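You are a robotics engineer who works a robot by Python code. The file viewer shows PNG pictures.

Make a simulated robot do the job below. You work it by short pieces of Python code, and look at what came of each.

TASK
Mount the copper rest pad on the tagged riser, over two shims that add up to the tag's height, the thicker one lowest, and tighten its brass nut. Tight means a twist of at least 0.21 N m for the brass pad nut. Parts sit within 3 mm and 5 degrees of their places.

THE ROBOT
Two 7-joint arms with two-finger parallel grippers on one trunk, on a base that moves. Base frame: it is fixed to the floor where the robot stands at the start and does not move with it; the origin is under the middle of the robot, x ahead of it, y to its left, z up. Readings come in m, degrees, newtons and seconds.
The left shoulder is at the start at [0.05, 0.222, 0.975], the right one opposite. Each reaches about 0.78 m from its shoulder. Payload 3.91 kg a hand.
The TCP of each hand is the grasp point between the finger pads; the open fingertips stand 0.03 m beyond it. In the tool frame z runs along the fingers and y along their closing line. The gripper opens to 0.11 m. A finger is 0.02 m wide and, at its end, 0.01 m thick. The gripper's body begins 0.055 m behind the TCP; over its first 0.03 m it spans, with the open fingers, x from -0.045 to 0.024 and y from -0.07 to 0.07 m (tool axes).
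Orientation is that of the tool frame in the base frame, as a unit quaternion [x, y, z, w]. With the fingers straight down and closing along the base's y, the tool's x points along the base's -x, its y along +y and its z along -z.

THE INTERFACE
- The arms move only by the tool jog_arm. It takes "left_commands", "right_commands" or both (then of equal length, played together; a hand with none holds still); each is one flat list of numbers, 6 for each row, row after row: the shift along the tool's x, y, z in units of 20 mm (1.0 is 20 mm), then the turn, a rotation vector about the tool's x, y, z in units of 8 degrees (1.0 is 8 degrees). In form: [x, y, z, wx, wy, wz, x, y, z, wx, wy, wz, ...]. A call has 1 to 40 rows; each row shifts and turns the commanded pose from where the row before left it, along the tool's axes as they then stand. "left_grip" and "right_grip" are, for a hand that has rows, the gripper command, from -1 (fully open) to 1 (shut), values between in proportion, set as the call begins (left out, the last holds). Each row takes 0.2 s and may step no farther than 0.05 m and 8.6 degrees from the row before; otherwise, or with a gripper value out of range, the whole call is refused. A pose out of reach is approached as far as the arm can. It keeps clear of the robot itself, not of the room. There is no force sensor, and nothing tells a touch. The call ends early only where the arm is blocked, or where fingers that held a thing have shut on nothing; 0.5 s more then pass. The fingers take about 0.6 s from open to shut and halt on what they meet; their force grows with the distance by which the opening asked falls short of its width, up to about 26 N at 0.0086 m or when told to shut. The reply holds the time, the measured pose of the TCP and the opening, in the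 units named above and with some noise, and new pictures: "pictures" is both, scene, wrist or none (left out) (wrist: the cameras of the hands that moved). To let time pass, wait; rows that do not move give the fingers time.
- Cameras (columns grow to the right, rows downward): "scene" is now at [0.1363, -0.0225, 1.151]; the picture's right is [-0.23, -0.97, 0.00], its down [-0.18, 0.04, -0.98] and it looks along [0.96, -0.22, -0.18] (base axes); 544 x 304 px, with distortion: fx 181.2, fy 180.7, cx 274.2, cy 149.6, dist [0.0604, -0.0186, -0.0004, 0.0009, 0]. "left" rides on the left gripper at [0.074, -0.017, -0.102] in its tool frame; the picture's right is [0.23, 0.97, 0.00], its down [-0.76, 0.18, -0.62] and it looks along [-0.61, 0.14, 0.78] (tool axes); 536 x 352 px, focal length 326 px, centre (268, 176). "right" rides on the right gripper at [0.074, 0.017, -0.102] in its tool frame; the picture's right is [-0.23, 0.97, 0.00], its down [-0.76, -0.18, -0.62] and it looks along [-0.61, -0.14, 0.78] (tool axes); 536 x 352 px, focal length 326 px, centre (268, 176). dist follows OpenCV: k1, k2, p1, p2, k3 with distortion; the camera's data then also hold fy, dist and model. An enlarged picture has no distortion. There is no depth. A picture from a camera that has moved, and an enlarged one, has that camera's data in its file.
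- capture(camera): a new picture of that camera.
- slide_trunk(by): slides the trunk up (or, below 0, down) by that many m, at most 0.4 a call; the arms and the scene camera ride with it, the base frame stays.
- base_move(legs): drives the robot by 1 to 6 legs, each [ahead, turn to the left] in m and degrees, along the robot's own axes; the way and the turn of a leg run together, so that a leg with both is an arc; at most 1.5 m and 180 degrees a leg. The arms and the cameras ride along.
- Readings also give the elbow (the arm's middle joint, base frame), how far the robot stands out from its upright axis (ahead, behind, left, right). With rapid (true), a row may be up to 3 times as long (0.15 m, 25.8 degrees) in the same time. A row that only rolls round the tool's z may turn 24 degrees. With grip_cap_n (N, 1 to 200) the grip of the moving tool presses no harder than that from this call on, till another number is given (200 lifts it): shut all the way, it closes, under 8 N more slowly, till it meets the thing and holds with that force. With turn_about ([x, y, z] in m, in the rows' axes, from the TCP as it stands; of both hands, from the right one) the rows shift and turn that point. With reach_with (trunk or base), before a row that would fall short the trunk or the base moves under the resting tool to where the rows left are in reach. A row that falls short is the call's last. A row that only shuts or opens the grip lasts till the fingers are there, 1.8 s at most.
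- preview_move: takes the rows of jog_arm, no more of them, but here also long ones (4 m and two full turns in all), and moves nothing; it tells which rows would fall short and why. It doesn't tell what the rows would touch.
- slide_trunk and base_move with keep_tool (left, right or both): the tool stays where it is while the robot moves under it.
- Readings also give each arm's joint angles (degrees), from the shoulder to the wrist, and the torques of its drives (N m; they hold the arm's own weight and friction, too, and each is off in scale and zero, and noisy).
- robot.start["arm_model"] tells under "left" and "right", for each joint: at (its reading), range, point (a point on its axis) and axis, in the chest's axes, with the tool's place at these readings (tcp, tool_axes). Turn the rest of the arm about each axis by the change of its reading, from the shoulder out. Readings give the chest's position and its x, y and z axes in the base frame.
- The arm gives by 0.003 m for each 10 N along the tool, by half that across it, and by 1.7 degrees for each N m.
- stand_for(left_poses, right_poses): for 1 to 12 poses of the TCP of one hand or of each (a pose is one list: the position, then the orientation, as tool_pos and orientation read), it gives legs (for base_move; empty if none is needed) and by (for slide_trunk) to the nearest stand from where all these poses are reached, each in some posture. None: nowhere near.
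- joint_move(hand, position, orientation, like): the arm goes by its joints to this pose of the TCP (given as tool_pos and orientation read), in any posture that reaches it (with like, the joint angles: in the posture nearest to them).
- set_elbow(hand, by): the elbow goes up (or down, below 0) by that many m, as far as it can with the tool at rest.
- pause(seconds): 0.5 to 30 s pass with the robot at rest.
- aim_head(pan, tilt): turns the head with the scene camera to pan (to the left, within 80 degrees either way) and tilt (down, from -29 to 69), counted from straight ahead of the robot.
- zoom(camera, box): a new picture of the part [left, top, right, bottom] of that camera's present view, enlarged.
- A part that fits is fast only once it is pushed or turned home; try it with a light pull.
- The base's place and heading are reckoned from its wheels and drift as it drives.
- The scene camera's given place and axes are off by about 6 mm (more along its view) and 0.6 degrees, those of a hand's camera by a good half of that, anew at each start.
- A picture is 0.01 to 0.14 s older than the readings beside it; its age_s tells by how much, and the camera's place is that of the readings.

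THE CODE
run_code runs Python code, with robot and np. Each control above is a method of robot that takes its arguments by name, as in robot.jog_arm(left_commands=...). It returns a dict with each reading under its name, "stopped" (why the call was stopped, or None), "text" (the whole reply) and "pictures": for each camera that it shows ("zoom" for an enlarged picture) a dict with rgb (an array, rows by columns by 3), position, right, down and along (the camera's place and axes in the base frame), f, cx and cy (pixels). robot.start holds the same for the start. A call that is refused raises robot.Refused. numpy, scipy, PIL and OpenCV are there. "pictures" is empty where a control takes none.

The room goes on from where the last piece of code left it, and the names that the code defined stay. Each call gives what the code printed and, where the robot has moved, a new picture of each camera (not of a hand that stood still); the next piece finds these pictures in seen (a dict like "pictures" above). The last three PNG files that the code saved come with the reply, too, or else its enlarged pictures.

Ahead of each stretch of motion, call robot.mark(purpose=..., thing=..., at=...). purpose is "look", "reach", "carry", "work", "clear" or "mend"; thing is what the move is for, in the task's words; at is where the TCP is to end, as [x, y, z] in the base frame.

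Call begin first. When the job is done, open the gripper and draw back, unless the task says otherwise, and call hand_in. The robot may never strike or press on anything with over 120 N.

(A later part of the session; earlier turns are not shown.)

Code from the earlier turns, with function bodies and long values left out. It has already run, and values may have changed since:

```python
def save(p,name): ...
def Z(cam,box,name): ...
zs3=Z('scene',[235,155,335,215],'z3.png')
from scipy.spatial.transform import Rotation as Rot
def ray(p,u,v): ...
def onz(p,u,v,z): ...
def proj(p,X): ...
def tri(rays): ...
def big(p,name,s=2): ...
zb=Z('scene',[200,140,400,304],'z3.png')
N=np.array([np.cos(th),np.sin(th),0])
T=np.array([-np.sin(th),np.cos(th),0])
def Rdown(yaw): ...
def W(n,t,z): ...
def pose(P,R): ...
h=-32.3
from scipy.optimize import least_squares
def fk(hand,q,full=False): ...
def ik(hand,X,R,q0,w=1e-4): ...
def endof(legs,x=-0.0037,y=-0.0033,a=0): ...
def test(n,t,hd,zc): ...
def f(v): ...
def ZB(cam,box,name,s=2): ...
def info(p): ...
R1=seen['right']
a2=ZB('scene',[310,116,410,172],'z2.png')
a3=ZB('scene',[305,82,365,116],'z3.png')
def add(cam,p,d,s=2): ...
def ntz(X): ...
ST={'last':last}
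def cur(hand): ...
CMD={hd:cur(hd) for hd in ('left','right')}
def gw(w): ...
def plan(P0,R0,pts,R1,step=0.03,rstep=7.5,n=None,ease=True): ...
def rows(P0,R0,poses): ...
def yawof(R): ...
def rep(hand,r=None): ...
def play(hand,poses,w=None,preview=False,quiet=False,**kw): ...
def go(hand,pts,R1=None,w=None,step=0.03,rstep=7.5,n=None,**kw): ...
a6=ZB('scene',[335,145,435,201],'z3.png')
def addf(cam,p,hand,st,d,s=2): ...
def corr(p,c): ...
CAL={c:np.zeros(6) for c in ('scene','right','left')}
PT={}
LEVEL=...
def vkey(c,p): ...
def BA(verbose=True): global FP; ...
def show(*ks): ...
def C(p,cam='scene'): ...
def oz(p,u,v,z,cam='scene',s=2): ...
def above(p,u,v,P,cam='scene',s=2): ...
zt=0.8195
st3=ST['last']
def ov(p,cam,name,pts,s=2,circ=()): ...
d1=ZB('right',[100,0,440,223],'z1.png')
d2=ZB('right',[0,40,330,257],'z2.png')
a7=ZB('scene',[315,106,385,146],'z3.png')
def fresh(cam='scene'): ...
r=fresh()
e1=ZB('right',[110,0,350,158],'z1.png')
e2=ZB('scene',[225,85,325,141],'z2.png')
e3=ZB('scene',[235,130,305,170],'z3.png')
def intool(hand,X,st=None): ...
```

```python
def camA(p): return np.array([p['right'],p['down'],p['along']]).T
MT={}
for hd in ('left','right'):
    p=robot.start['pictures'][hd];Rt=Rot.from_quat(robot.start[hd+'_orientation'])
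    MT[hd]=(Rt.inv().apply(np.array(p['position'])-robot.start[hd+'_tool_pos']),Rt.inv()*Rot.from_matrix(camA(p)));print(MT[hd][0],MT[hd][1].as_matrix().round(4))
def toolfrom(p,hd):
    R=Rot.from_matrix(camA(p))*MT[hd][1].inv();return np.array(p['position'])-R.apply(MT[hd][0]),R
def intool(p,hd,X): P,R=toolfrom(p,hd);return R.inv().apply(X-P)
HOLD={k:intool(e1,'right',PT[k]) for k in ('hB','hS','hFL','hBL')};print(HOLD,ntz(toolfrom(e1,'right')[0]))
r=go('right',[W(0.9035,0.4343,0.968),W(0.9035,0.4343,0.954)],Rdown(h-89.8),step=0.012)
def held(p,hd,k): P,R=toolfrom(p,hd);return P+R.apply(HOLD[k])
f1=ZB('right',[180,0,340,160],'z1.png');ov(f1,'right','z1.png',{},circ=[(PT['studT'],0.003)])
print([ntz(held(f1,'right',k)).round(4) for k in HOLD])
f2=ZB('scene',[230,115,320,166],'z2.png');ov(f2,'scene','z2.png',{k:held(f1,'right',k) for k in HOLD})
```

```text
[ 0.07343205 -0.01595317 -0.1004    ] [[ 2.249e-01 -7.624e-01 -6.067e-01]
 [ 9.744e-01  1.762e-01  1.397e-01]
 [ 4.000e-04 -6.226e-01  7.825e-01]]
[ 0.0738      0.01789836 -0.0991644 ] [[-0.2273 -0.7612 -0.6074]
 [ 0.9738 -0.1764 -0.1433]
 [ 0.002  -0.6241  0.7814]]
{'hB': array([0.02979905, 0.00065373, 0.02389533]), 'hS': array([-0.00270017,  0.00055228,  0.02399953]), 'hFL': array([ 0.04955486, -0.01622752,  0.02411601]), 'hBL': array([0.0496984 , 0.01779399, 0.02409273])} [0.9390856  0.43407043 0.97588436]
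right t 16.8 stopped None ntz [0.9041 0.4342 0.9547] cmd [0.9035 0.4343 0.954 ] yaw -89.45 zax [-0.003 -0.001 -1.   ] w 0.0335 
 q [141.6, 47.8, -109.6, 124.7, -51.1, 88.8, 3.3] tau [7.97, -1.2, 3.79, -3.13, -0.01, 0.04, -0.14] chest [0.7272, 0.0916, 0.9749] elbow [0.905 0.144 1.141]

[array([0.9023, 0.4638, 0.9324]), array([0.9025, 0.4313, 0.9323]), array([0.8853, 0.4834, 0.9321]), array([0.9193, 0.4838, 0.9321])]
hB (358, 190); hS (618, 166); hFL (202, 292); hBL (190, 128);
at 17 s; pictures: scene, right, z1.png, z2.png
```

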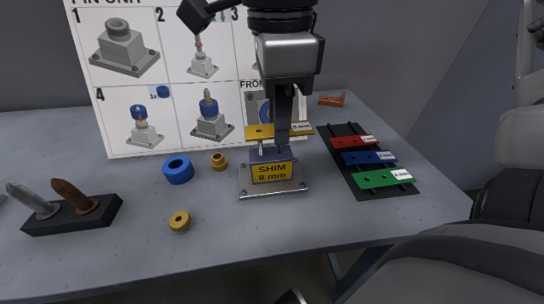

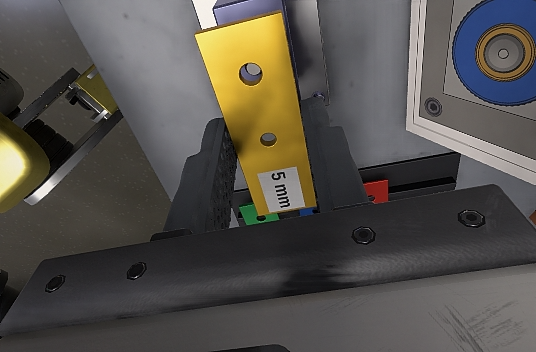

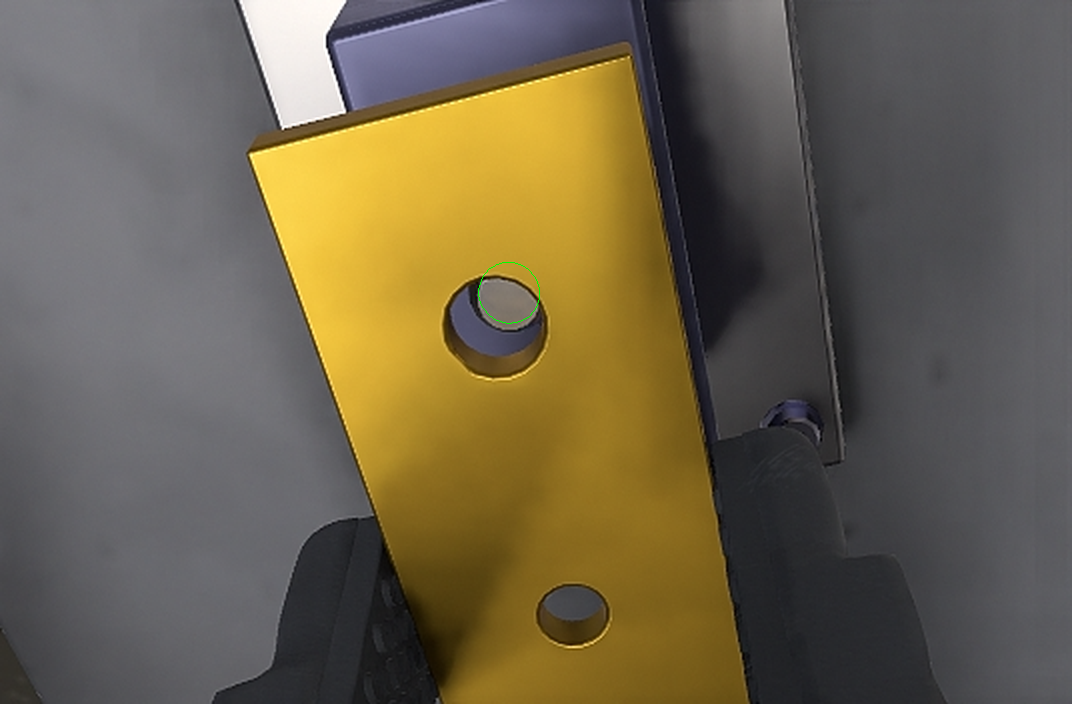

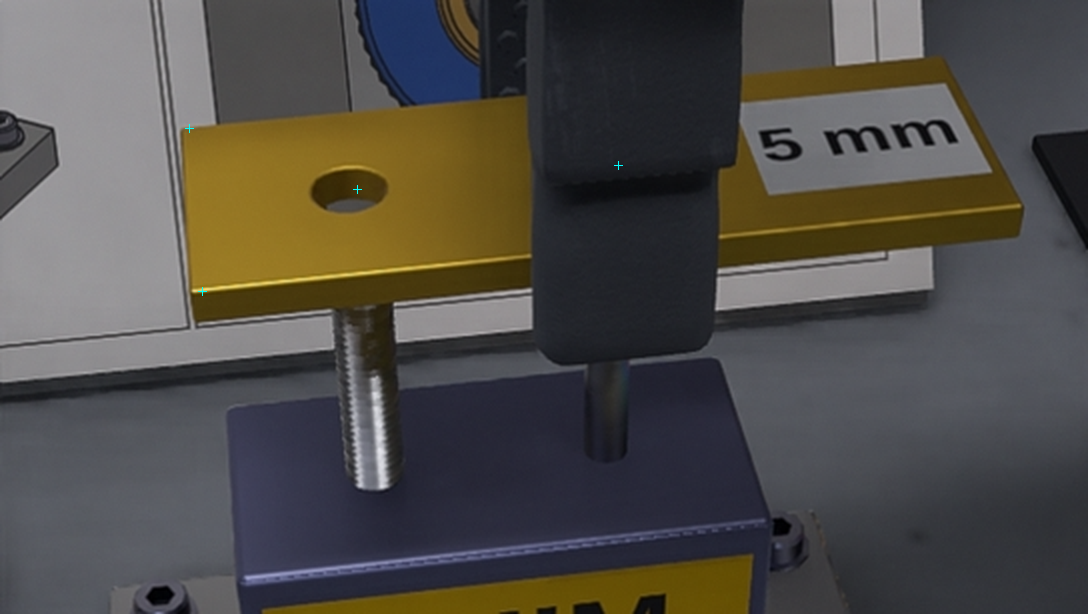

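```python
for hd,sg in (('left',-1),('right',1)): MT[hd]=(np.array([0.074,0.017*sg,-0.102]),MT[hd][1])
HOLD={k:intool(e1,'right',PT[k]) for k in ('hB','hS','hFL','hBL')};print(HOLD)
Rr=Rdown(h-89.9)
ps=[(W(0.9041,0.4339,z),Rr) for z in (0.953,0.951,0.949,0.947,0.944,0.940,0.936,0.932,0.929,0.926,0.922,0.918,0.916,0.9145)]
r=play('right',ps)
f1=ZB('right',[180,0,340,160],'z1.png');f2=ZB('scene',[230,125,320,176],'z2.png')
```

```text
{'hB': array([ 0.02999905, -0.00024464,  0.02105973]), 'hS': array([-0.00250017, -0.00034608,  0.02116393]), 'hFL': array([ 0.04975486, -0.01712589,  0.02128041]), 'hBL': array([0.0498984 , 0.01689563, 0.02125713])}
right t 19.7 stopped None ntz [0.9038 0.433  0.9163] cmd [0.9041 0.4339 0.9145] yaw -89.96 zax [-0.001 -0.002 -1.   ] w 0.0335 
 q [138.8, 48.5, -113.4, 129.4, -56.5, 83.2, 5.5] tau [6.16, -1.56, 2.85, -2.0, 0.06, -0.14, -0.11] chest [0.727, 0.0917, 0.9755] elbow [0.914 0.145 1.129]
at 20 s; pictures: scene, right, z1.png, z2.png
```

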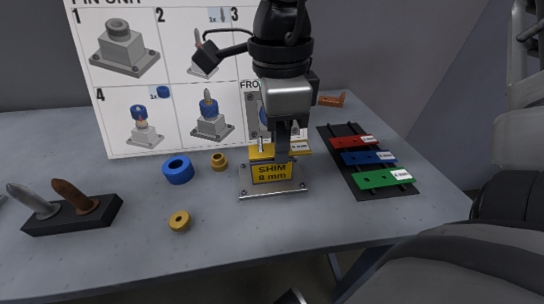

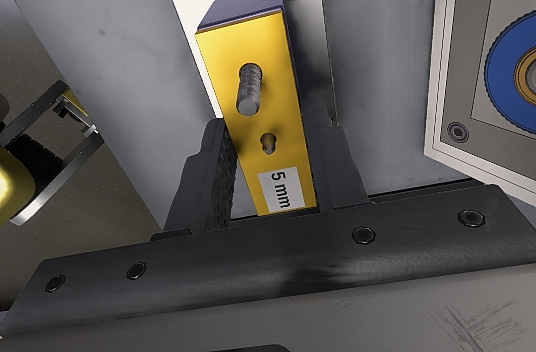

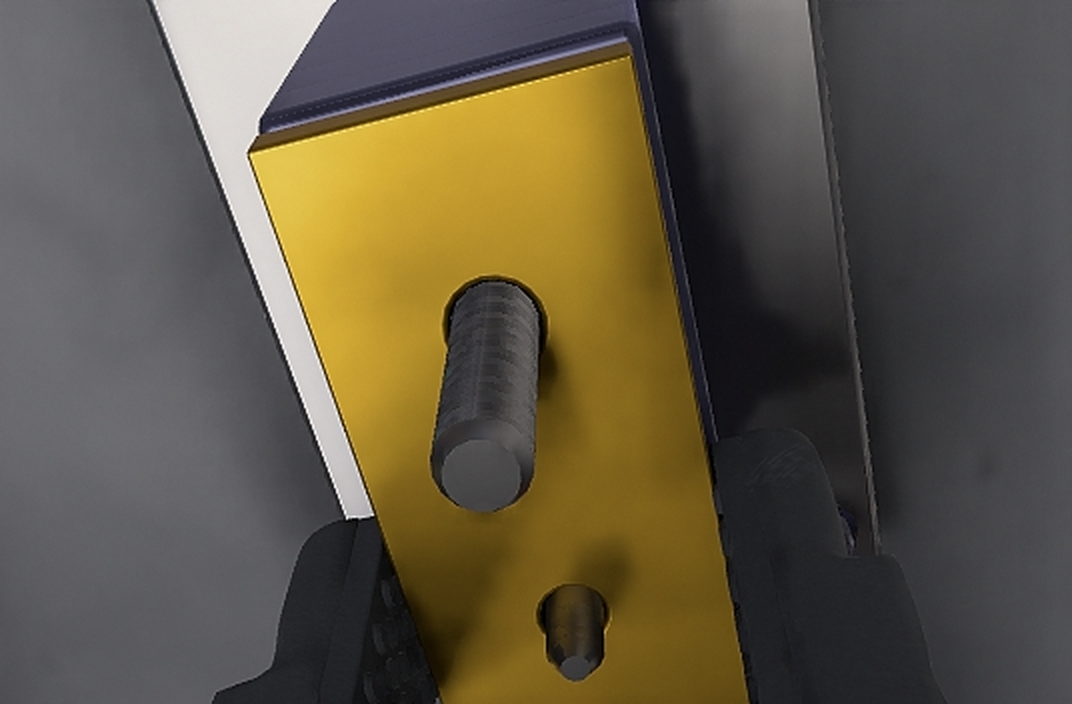

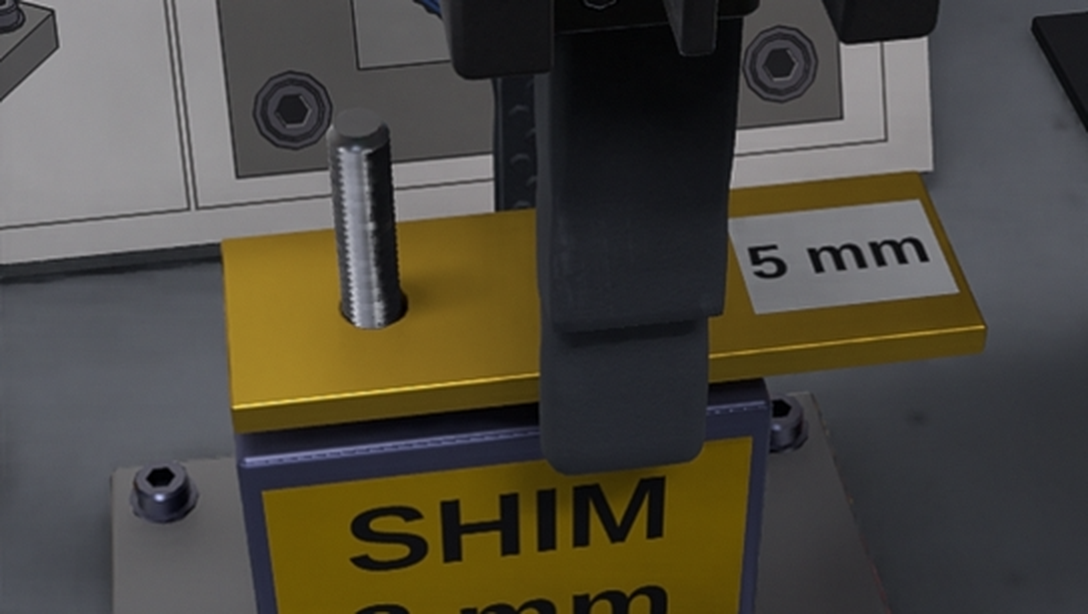

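```python
add('right',f1,{'studT':(481,475),'dowT':(576,668)})
show('bB','bS');print('green back',ntz(oz(a6,191,316,.8373)),ntz(oz(a6,739,232,.8373)),'red front',ntz(oz(a2,289,352,.8353)),ntz(oz(a2,762,293,.8353)))
robot.mark(purpose='clear',thing='5 mm shim',at=W(0.9041,0.4339,0.913).tolist())
r=play('right',[(W(0.9041,0.4339,0.9135),Rr),(W(0.9041,0.4339,0.913),Rr)],w=0.044)
robot.mark(purpose='reach',thing='3 mm shim',at=W(0.9162,0.2518,0.8612).tolist())
r=go('right',[W(0.9041,0.425,0.945),W(0.9162,0.2518,0.935),W(0.9162,0.2518,0.89),W(0.9162,0.2518,0.8612)],Rdown(h-92.7),step=0.02)
g1=ZB('right',[100,0,440,223],'z1.png');g2=ZB('scene',[230,125,320,176],'z2.png');g3=ZB('scene',[330,135,410,180],'z3.png')
```

```text
bB [0.9175 0.2822 0.8359]
bS [0.9159 0.2502 0.836 ]
green back [0.87765174 0.30697419 0.8373    ] [0.8813626  0.20636307 0.8373    ] red front [0.95115343 0.30519865 0.8353    ] [0.95388821 0.20531061 0.8353    ]
right t 20.5 stopped None ntz [0.9032 0.4334 0.9115] cmd [0.9041 0.4339 0.913 ] yaw -90.06 zax [-0.001 -0.002 -1.   ] w 0.0444 
 q [138.6, 48.4, -113.6, 129.8, -56.8, 82.7, 5.9] tau [8.11, -2.04, 3.75, -2.49, -0.01, 0.02, -0.05] chest [0.7267, 0.092, 0.9746] elbow [0.914 0.145 1.128]
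right t 23.8 stopped None ntz [0.9162 0.2494 0.8617] cmd [0.9162 0.2518 0.8612] yaw -92.42 zax [-0.002  0.001 -1.   ] w 0.0444 
 q [140.3, 99.1, -116.1, 141.1, -75.3, 110.3, -17.7] tau [3.45, -5.04, 3.55, -0.74, 0.03, 0.07, -0.13] chest [0.7266, 0.092, 0.9748] elbow [0.805 0.003 0.947]
at 24 s; pictures: scene, right, z1.png, z2.png, z3.png
```

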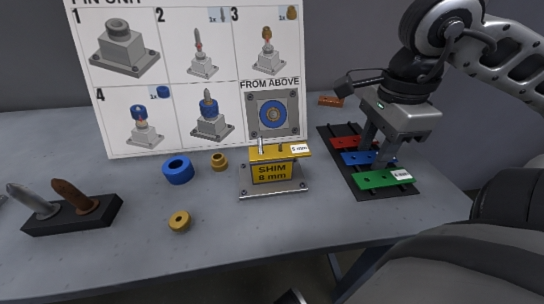

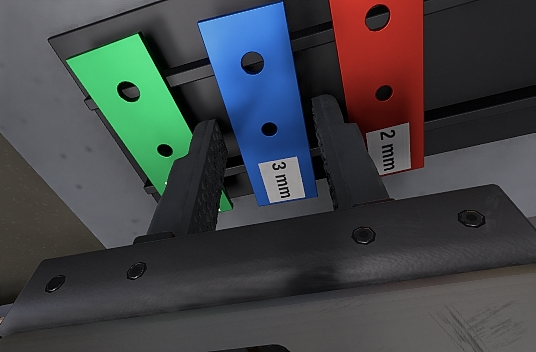

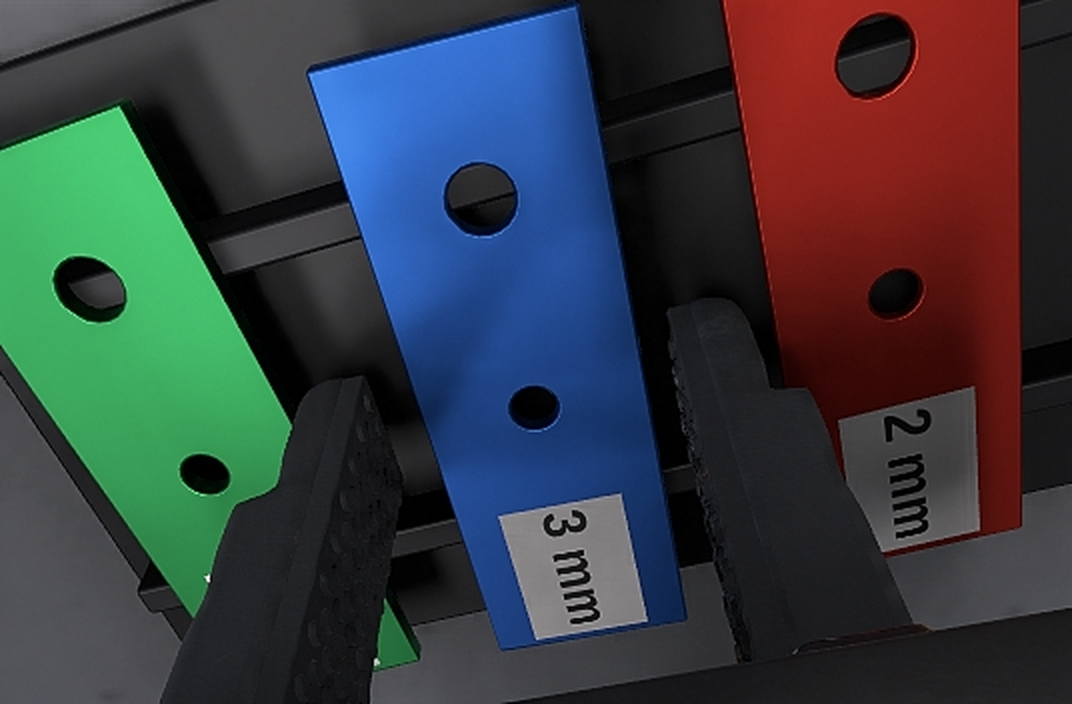

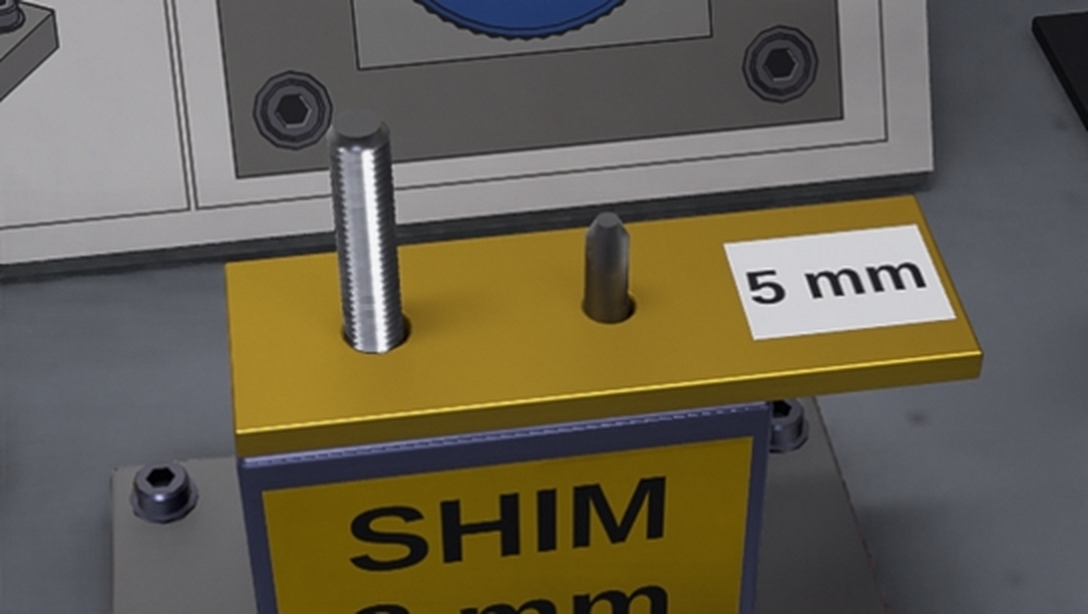

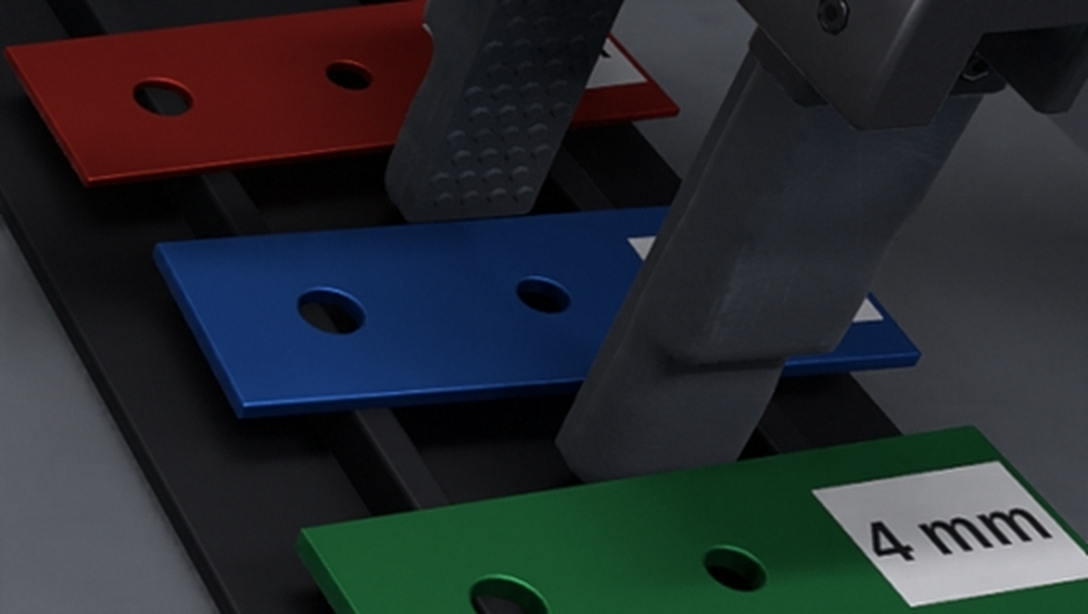

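```python
def tcam(p,hd):  # corrected camera, in the tool frame
    q=dict(p);q['position']=MT[hd][0];q['right'],q['down'],q['along']=MT[hd][1].as_matrix().T;return corr(q,CAL[hd])
SH={'B':(0,0,0),'S':(-.032,0,0),'FL':(.02,-.017,0),'BL':(.02,.017,0),'FR':(-.08,-.017,0),'BR':(-.08,.017,0)}
def pnp(p,hd,model,d,x0=(0.03,0,0.024),tilt=0.02):
    q=tcam(p,hd);M=np.array([model[k] for k in d]);uv=np.array(list(d.values()))/2
    f=lambda x:np.r_[(proj(q,Rot.from_rotvec(x[3:]).apply(M)+x[:3])-uv).ravel(),x[3:5]/tilt]
    s=least_squares(f,np.r_[x0,0,0,0]);print('pnp',s.x[:3].round(4),np.degrees(s.x[3:]).round(2),'rms',np.sqrt(np.mean(s.fun**2)).round(2));return s.x
pnp(d1,'right',SH,{'B':(471,235),'S':(525,441),'BL':(569,43),'FL':(295,110),'FR':(494,680),'BR':(677,651)})
pnp(e1,'right',SH,{'B':(629,332),'FL':(380,156),'BL':(768,56),'S':(707,623)},tilt=0.002)
x=pnp(g1,'right',SH,{'B':(481,199),'S':(535,408),'BL':(578,7),'FL':(307,73),'FR':(502,649),'BR':(686,620)})
print(ntz(toolfrom(g1,'right')[0]))
if x[2]<0.0262:
    r=play('right',[CMD['right']],w=0.0)
    g4=ZB('right',[100,0,440,223],'z1.png')
```

```text
pnp [ 0.0301 -0.001   0.022 ] [-0.12 -0.58  0.47] rms 0.53
pnp [ 0.0304 -0.0002  0.0211] [ 0.   -0.02  0.11] rms 0.57
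pnp [0.0329 0.001  0.0263] [-0.57 -0.37  0.23] rms 0.49
[0.91419687 0.25003152 0.860076  ]
at 24 s; pictures: none, as the robot has not moved
```

```python
Rb=CMD['right'][1]
r=play('right',[(W(0.9167,0.2518,0.8595),Rb)]*2,w=0.0,grip_cap_n=25)
g4=ZB('right',[100,0,440,223],'z1.png');g3=ZB('scene',[330,135,410,180],'z3.png')
```

```text
right t 24.6 stopped None ntz [0.9162 0.2494 0.8612] cmd [0.9167 0.2518 0.8595] yaw -92.52 zax [ 0.002 -0.001 -1.   ] w 0.0335 
 q [140.2, 99.2, -116.1, 141.3, -75.6, 110.2, -17.7] tau [3.15, -5.18, 3.23, -0.76, 0.11, 0.07, -0.09] chest [0.7265, 0.0921, 0.9748] elbow [0.805 0.003 0.947]
at 25 s; pictures: scene, right, z1.png, z3.png
```

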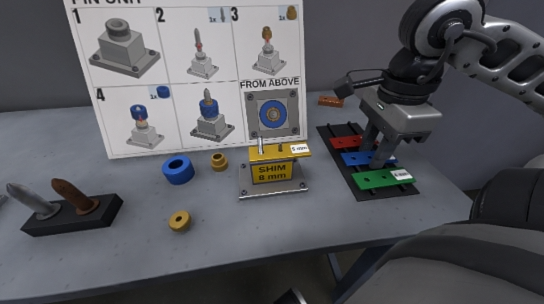

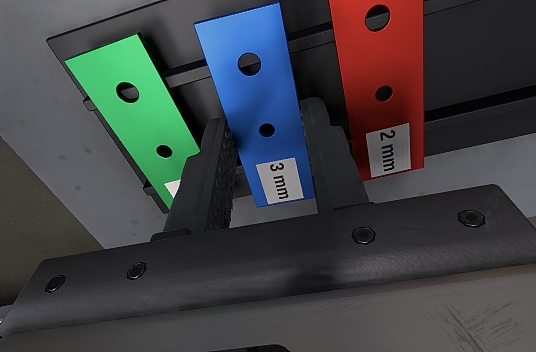

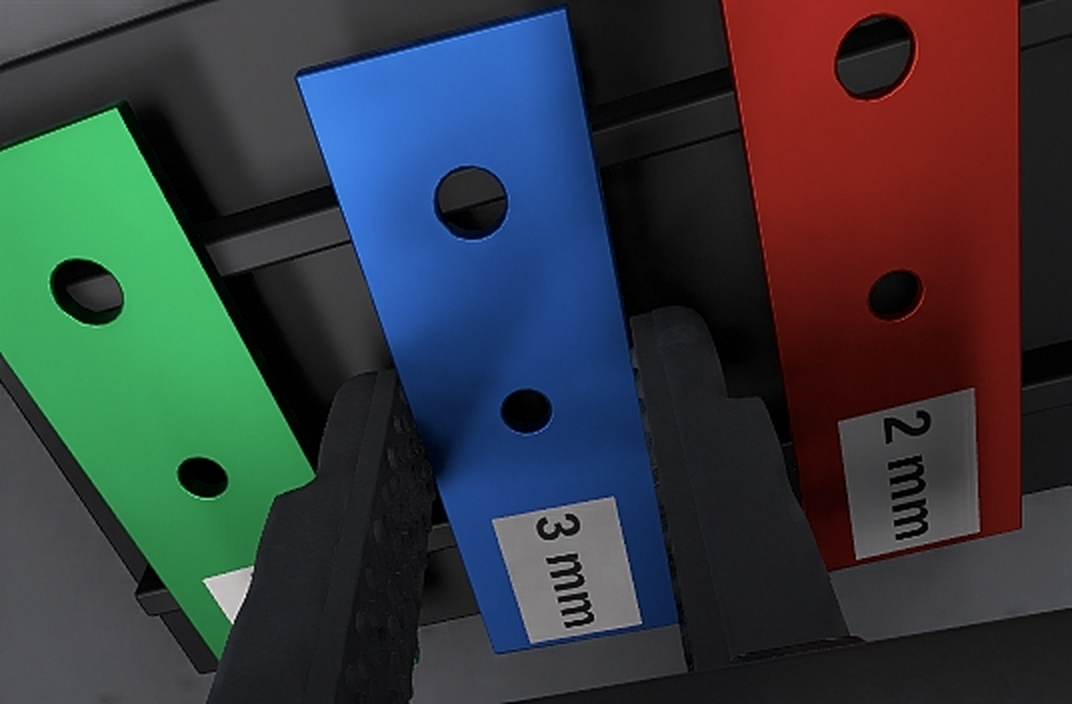

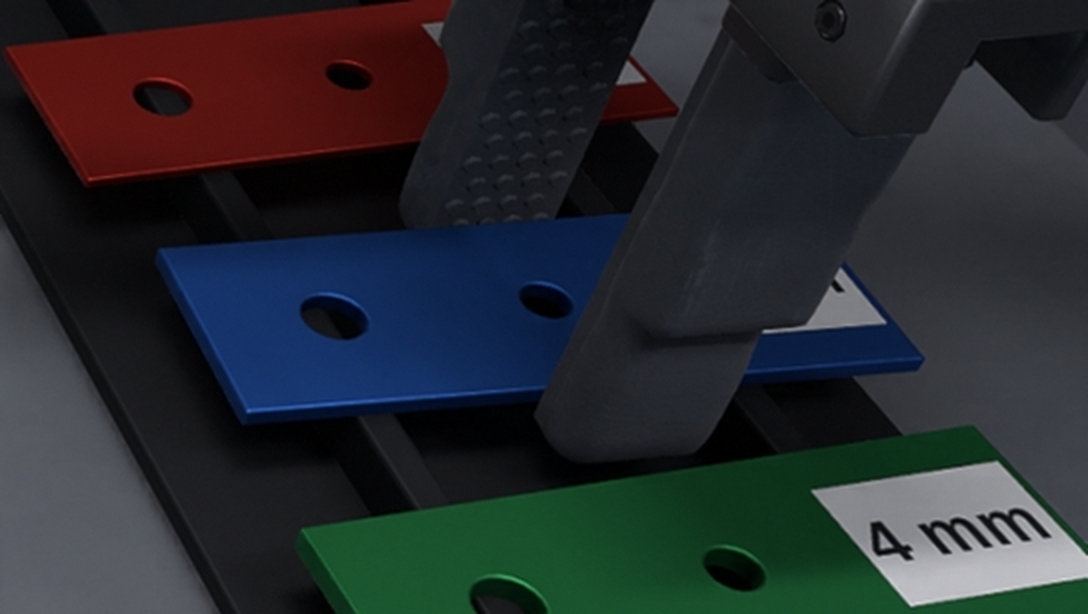

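```python
x=pnp(g4,'right',SH,{'B':(471.5,203),'S':(526.5,411),'BL':(567,8),'FL':(296,78),'FR':(496,653)})
robot.mark(purpose='carry',thing='3 mm shim',at=W(0.9038,0.4315,0.918).tolist())
r=go('right',[W(0.9167,0.2518,0.90),W(0.914,0.28,0.972),W(0.9038,0.4315,0.972),W(0.9038,0.4315,0.9555)],Rr,w=0.0,grip_cap_n=200,step=0.022)
def look():
    global f1,f2
    f1=ZB('right',[180,0,340,160],'z1.png');ov(f1,'right','z1.png',{},circ=[(PT['studT'],0.003)]);print(ntz(toolfrom(f1,'right')[0]))
    f2=ZB('scene',[230,115,320,166],'z2.png')
look()
```

```text
pnp [ 0.033  -0.0003  0.0256] [-0.04 -0.3  -0.01] rms 0.29
right t 28.1 stopped None ntz [0.9019 0.4307 0.9546] cmd [0.9038 0.4315 0.9555] yaw -90.06 zax [-0.003 -0.005 -1.   ] w 0.0335 
 q [140.0, 48.7, -107.4, 125.1, -51.6, 90.3, 4.7] tau [8.49, -1.44, 3.94, -2.86, -0.01, 0.02, -0.07] chest [0.7266, 0.092, 0.9747] elbow [0.911 0.146 1.133]

[0.90273124 0.43229642 0.95369333]
at 28 s; pictures: scene, right, z1.png, z2.png
```

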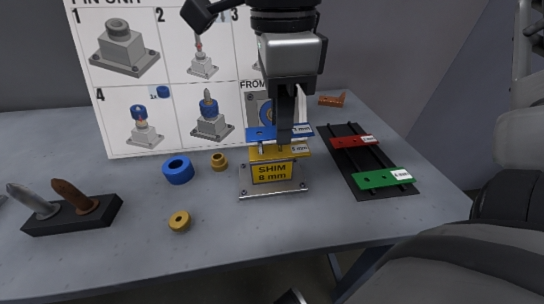

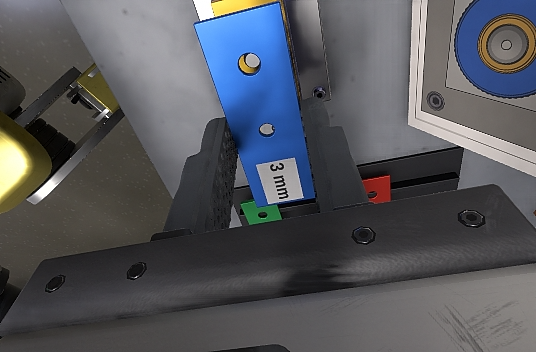

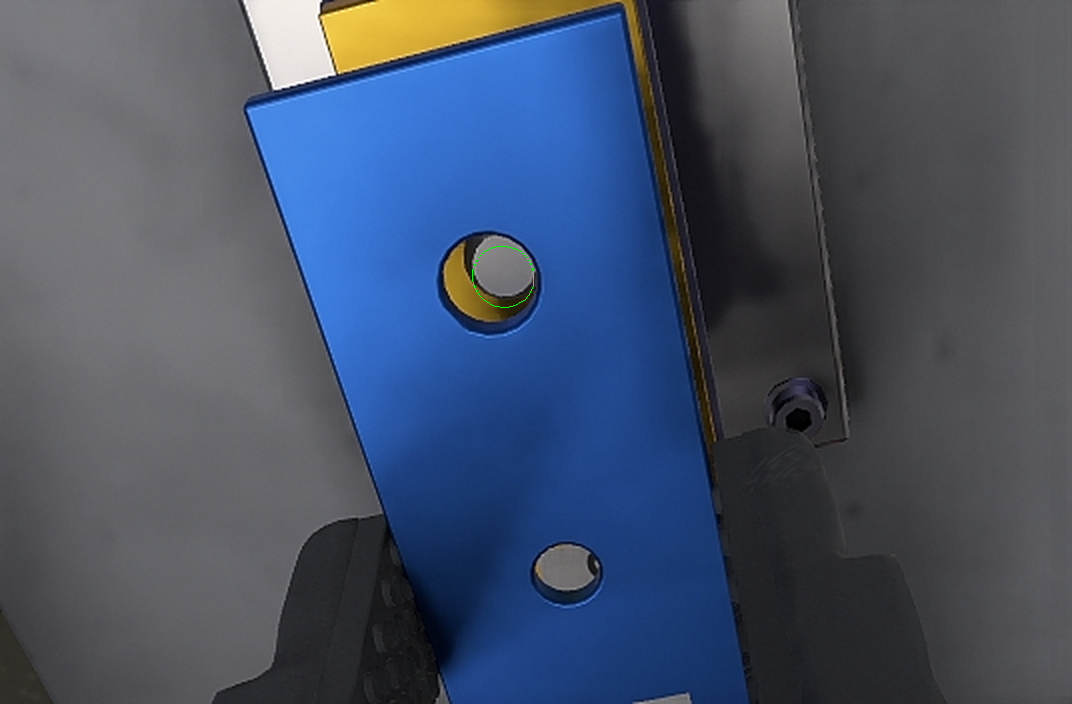

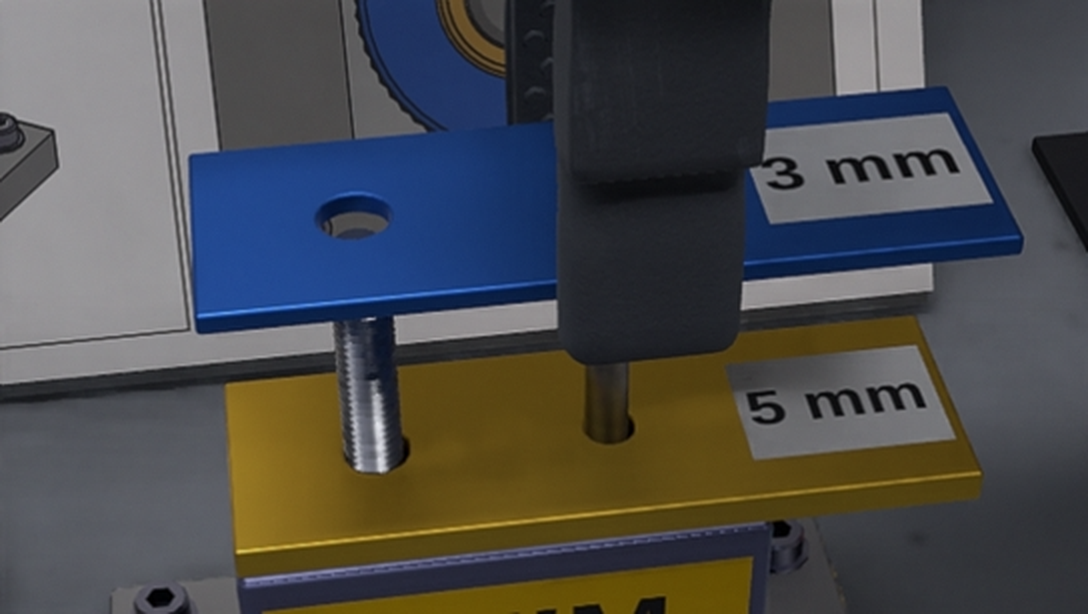

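```python
def offs(hd,ph,uv_stud,ps_,uv_hole,Ht):
    _,R=toolfrom(ph,hd);o,d=ray(tcam(ph,hd),uv_stud[0]/2,uv_stud[1]/2)
    H,e=tri([(PT['studT']+R.apply(np.array(Ht)-o),R.apply(d)),ray(C(ps_),uv_hole[0]/2,uv_hole[1]/2)])
    print('hole-stud mm',(ntz(H-PT['studT'])*1000).round(2),np.round(e,4));return H-PT['studT']
x=pnp(f1,'right',SH,{'B':(490,283.5),'S':(567,574),'BL':(624,11),'FL':(245,110)},tilt=0.003)
dlt=offs('right',f1,(504,266),f2,(354,215.5),x[:3])
if np.linalg.norm(dlt[:2])<0.002:
    P=CMD['right'][0]-dlt*[1,1,0]
    ps=[(np.r_[P[:2],z],Rr) for z in (0.955,0.953,0.951,0.948,0.944,0.940,0.936,0.933,0.930,0.927,0.923,0.9205,0.919)]
    r=play('right',ps)
    f1=ZB('right',[180,0,340,160],'z1.png');f2=ZB('scene',[230,125,320,176],'z2.png')
```

```text
pnp [ 0.033  -0.0002  0.0252] [ 0.01 -0.02  0.02] rms 0.52
hole-stud mm [-1.06  0.27  5.39] [0. 0.]
right t 31.0 stopped None ntz [0.9052 0.4303 0.9209] cmd [0.9049 0.4312 0.919 ] yaw -90.06 zax [-0.003 -0.005 -1.   ] w 0.0335 
 q [137.3, 49.5, -110.8, 128.9, -56.4, 85.6, 5.8] tau [7.35, -1.47, 3.62, -2.37, 0.15, 0.1, -0.15] chest [0.7265, 0.092, 0.9745] elbow [0.917 0.141 1.12 ]
at 31 s; pictures: scene, right, z1.png, z2.png
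```

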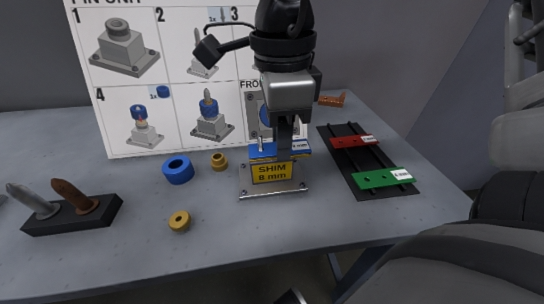

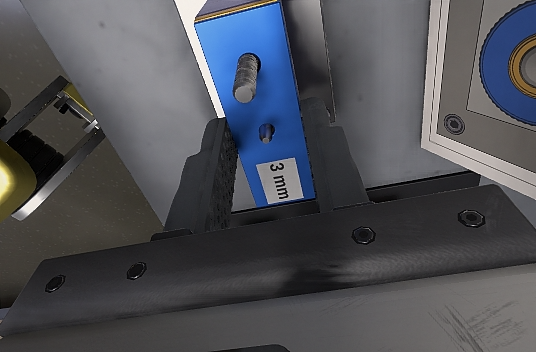

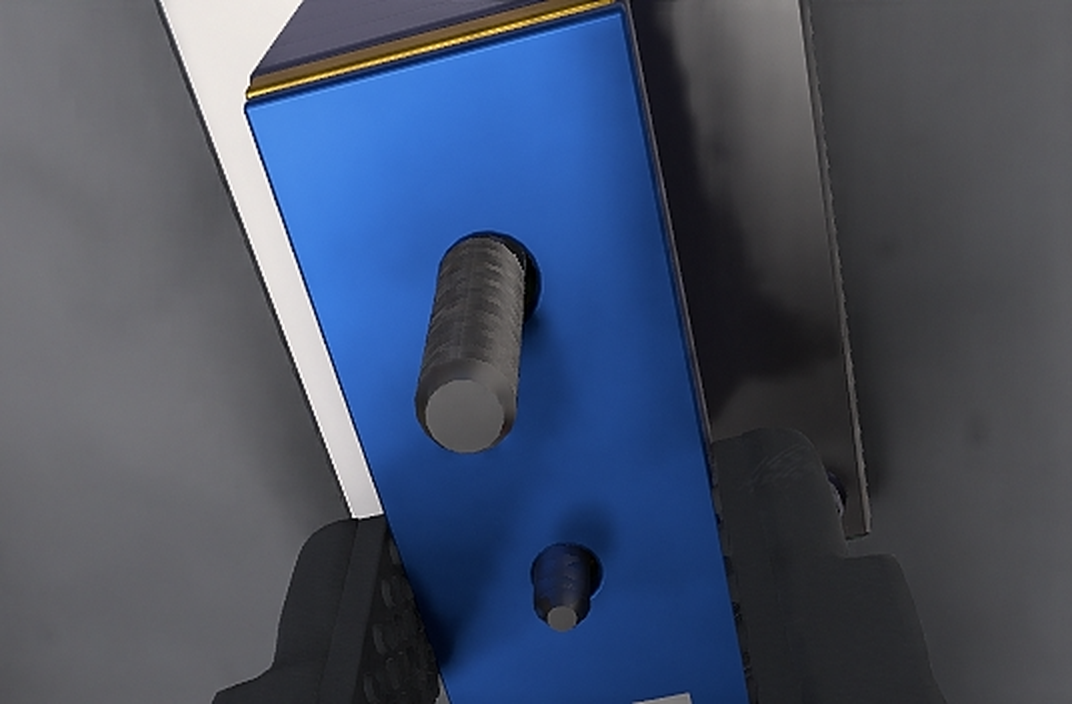

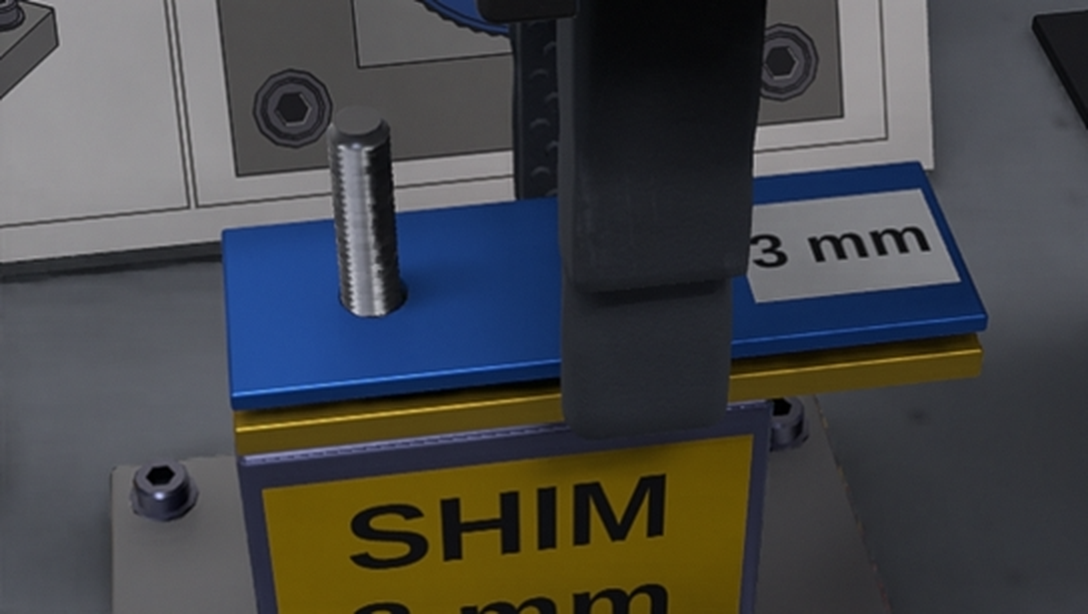

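```python
S=seen['scene']
def onN(p,u,v,n,cam='scene'):
    o,d=ray(C(p,cam),u,v);return o+d*(n-o@N)/(d@N)
print('cam housing',[ntz(onN(S,192,52,n)).round(3) for n in (0.90,0.94)],ntz(onN(S,203,33,0.92)).round(3))
print('table corner',ntz(oz(a3,778,127,zt)),'board top edge',[ntz(onN(S,303,1,n)).round(3) for n in (1.08,1.10,1.12)])
o,d1_=ray(C(R1,'right'),214,0);_,d2_=ray(C(R1,'right'),168,236);nn=np.cross(d1_,d2_);o2,d3=ray(C(S),303,1);print(ntz(o2+d3*((o-o2)@nn)/(d3@nn)))
show('pB','pS','pFLt','pFRt')
u=PT['pFLt']-PT['pFRt'];u[2]=0;u/=np.linalg.norm(u);pyaw=-90-np.degrees(np.arctan2(u@N,u@T));G=PT['pB']-0.026*u;G[2]=0.852;print(pyaw,ntz(G))
path=[W(0.9049,0.425,0.96),W(0.97,0.22,0.965),G+[0,0,0.085],G+[0,0,0.03],G]
go('right',path,Rdown(h+pyaw),preview=True)
```

```text
cam housing [array([0.9  , 0.526, 1.039]), array([0.94 , 0.536, 1.03 ])] [0.92  0.515 1.052]
table corner [1.26140734 0.12910646 0.8195    ] board top edge [array([1.08 , 0.365, 1.067]), array([1.1  , 0.36 , 1.066]), array([1.12 , 0.355, 1.064])]
[1.13408439 0.35087506 1.06367358]
pB [1.1748 0.2446 0.8352]
pS [1.1614 0.2154 0.8352]
pFLt [1.1675 0.2695 0.8351]
pFRt [1.1379 0.2044 0.8352]
-114.43599358160321 [1.16407634 0.220953   0.852     ]
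every row is in reach
at 31 s; pictures: scene
```

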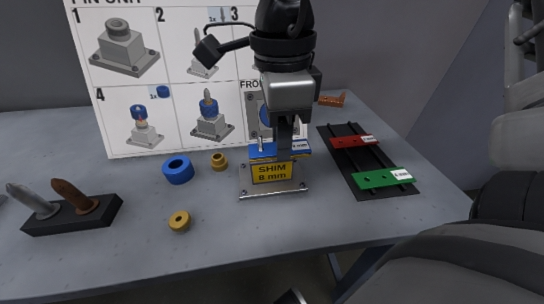

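```python
print('wall',ntz(onz(zb,310,270,0)),ntz(onz(zb,420,303,0)),ntz(onz(zs3,484,74,0.82)))
robot.mark(purpose='clear',thing='3 mm shim',at=W(0.9043,0.4312,0.9185).tolist())
r=play('right',[(W(0.9043,0.4312,0.9185),Rr)]*2,w=0.054)
robot.mark(purpose='reach',thing='copper rest pad',at=G.tolist())
r=go('right',path,Rdown(h+pyaw),step=0.024)
g1=ZB('right',[100,0,440,223],'z1.png');g2=ZB('scene',[230,125,320,176],'z2.png');g3=ZB('scene',[300,76,370,116],'z3.png')
```

```text
wall [1.27006722 0.11696187 0.        ] [ 1.26414179 -0.24385394  0.        ] [1.27522245 0.10666695 0.82      ]
right t 31.7 stopped None ntz [0.9018 0.4309 0.9198] cmd [0.9043 0.4312 0.9185] yaw -89.65 zax [-0.005 -0.004 -1.   ] w 0.0544 
 q [137.1, 49.5, -110.7, 129.2, -56.5, 85.4, 5.6] tau [8.82, -2.11, 4.05, -2.78, 0.08, 0.1, -0.09] chest [0.7266, 0.092, 0.9744] elbow [0.918 0.143 1.121]
right t 36.6 stopped None ntz [1.1648 0.2205 0.8531] cmd [1.1641 0.221  0.852 ] yaw -114.35 zax [-0.002 -0.006 -1.   ] w 0.0544 
 q [122.9, 66.7, -122.9, 79.4, -77.6, 90.4, -33.2] tau [10.34, -4.6, 5.39, -0.75, 0.07, 0.02, -0.04] chest [0.7271, 0.0927, 0.9753] elbow [0.913 0.082 1.042]
at 37 s; pictures: scene, right, z1.png, z2.png, z3.png
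```

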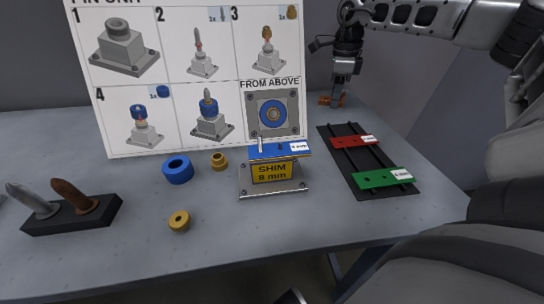

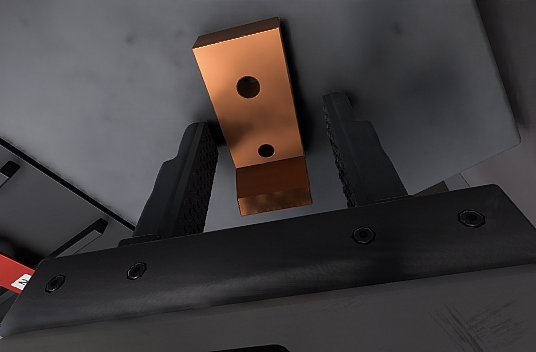

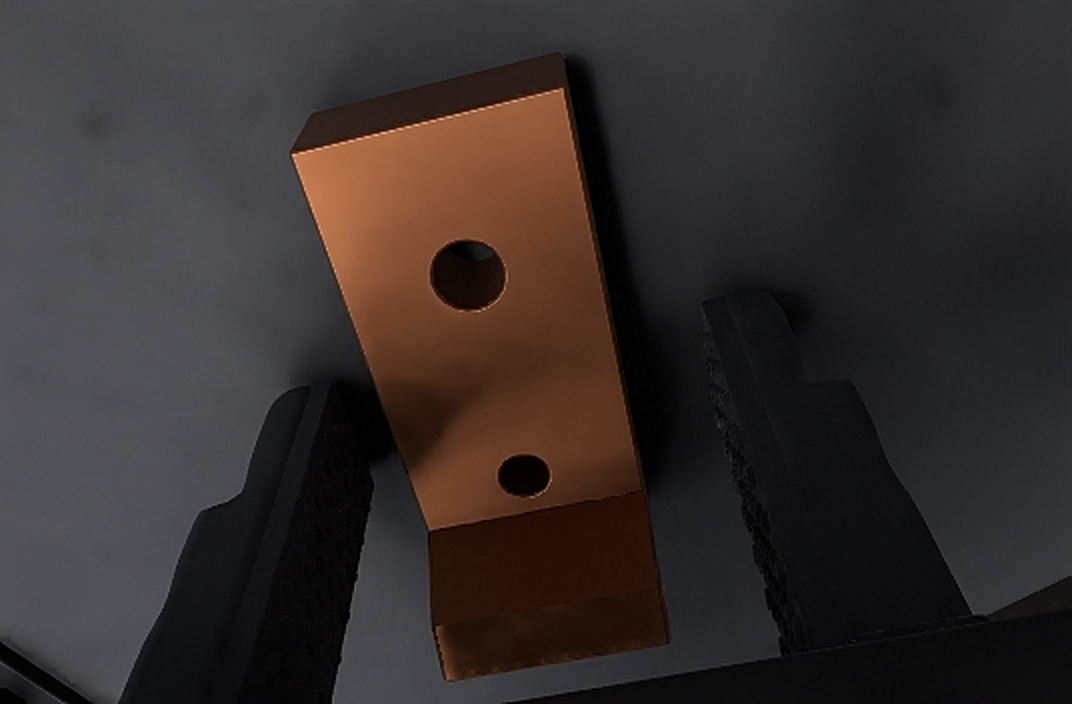

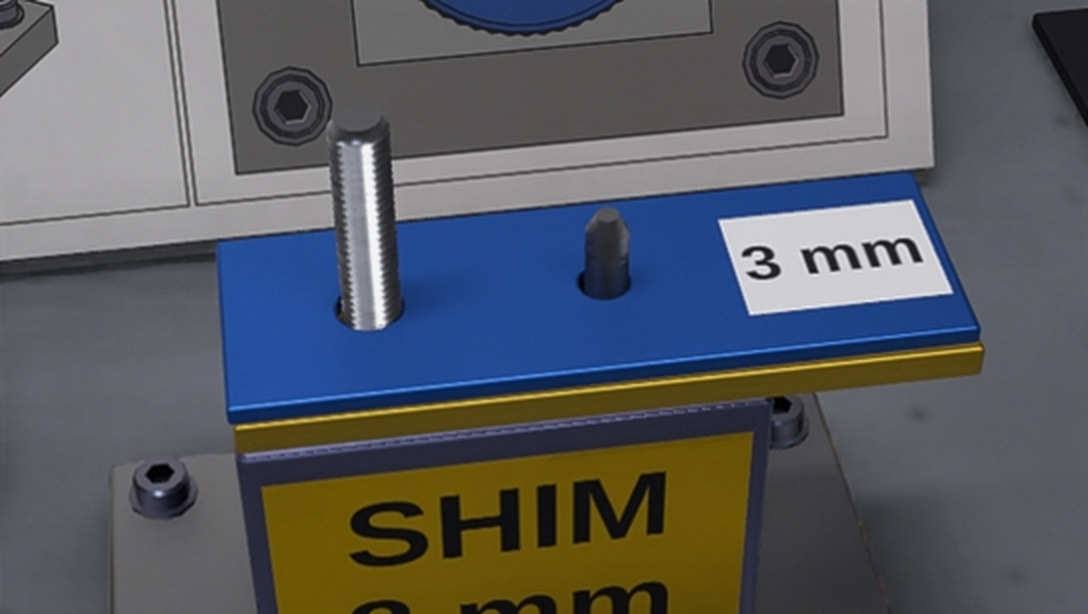

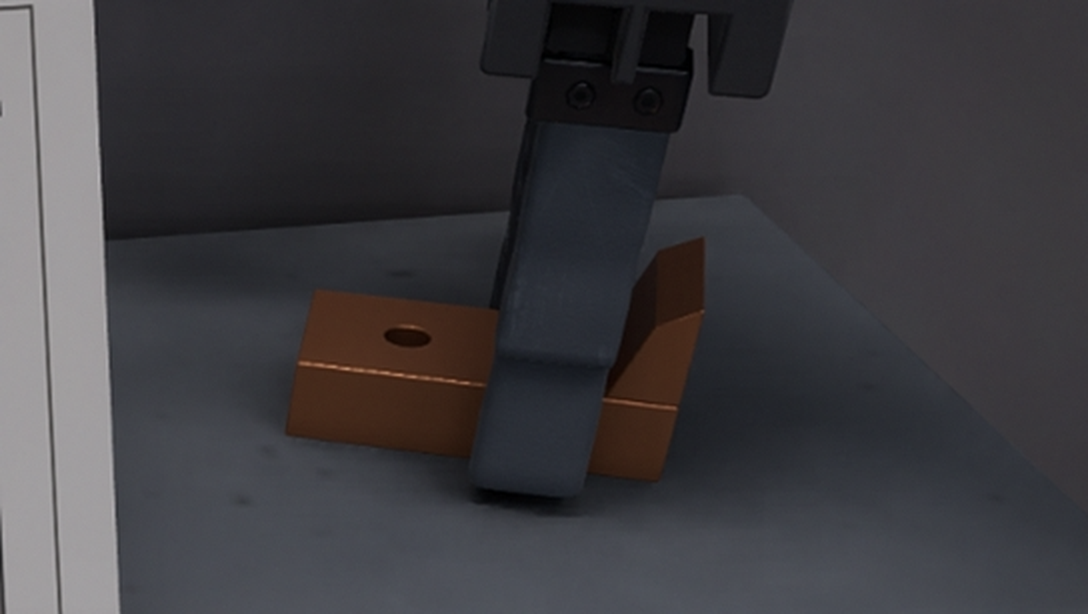

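```python
x=pnp(g1,'right',SH,{'B':(468.5,275),'S':(524.5,475.5),'BL':(563,89),'FL':(291,154)})
r=play('right',[CMD['right']],w=0.0)
if 0.028<r['right_width']<0.036:
    tt=0.4643-x[0];zh=0.9237+0.005+x[2]+0.016;print(tt,zh)
    robot.mark(purpose='carry',thing='copper rest pad',at=W(0.9036,tt,0.925).tolist())
    r=go('right',[G+[0,0,0.07],W(0.97,0.22,0.975),W(0.9036,tt-0.06,0.985),W(0.9036,tt,0.98),W(0.9036,tt,zh)],Rr,step=0.022)
    look()
```

```text
pnp [ 0.0261 -0.0023  0.019 ] [-0.33 -0.46  0.01] rms 0.43
right t 37.6 stopped None ntz [1.1644 0.2206 0.8531] cmd [1.1641 0.221  0.852 ] yaw -114.46 zax [-0.002  0.001 -1.   ] w 0.0342 
 q [122.9, 66.9, -122.7, 79.5, -77.4, 90.3, -33.3] tau [10.76, -4.76, 5.07, -0.92, -0.04, 0.21, -0.01] chest [0.727, 0.0927, 0.9753] elbow [0.913 0.083 1.036]
0.4382317370379276 0.9636649144993851
right t 42.8 stopped None ntz [0.9032 0.4379 0.964 ] cmd [0.9036 0.4382 0.9637] yaw -89.80 zax [ 0.     0.004 -1.   ] w 0.0342 
 q [143.1, 46.6, -109.7, 123.2, -49.7, 89.2, 3.0] tau [8.99, -1.09, 4.57, -4.0, 0.05, 0.07, -0.08] chest [0.7271, 0.0926, 0.9751] elbow [0.903 0.149 1.148]

[0.90262511 0.4376455  0.96323651]
at 43 s; pictures: scene, right, z1.png, z2.png
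```

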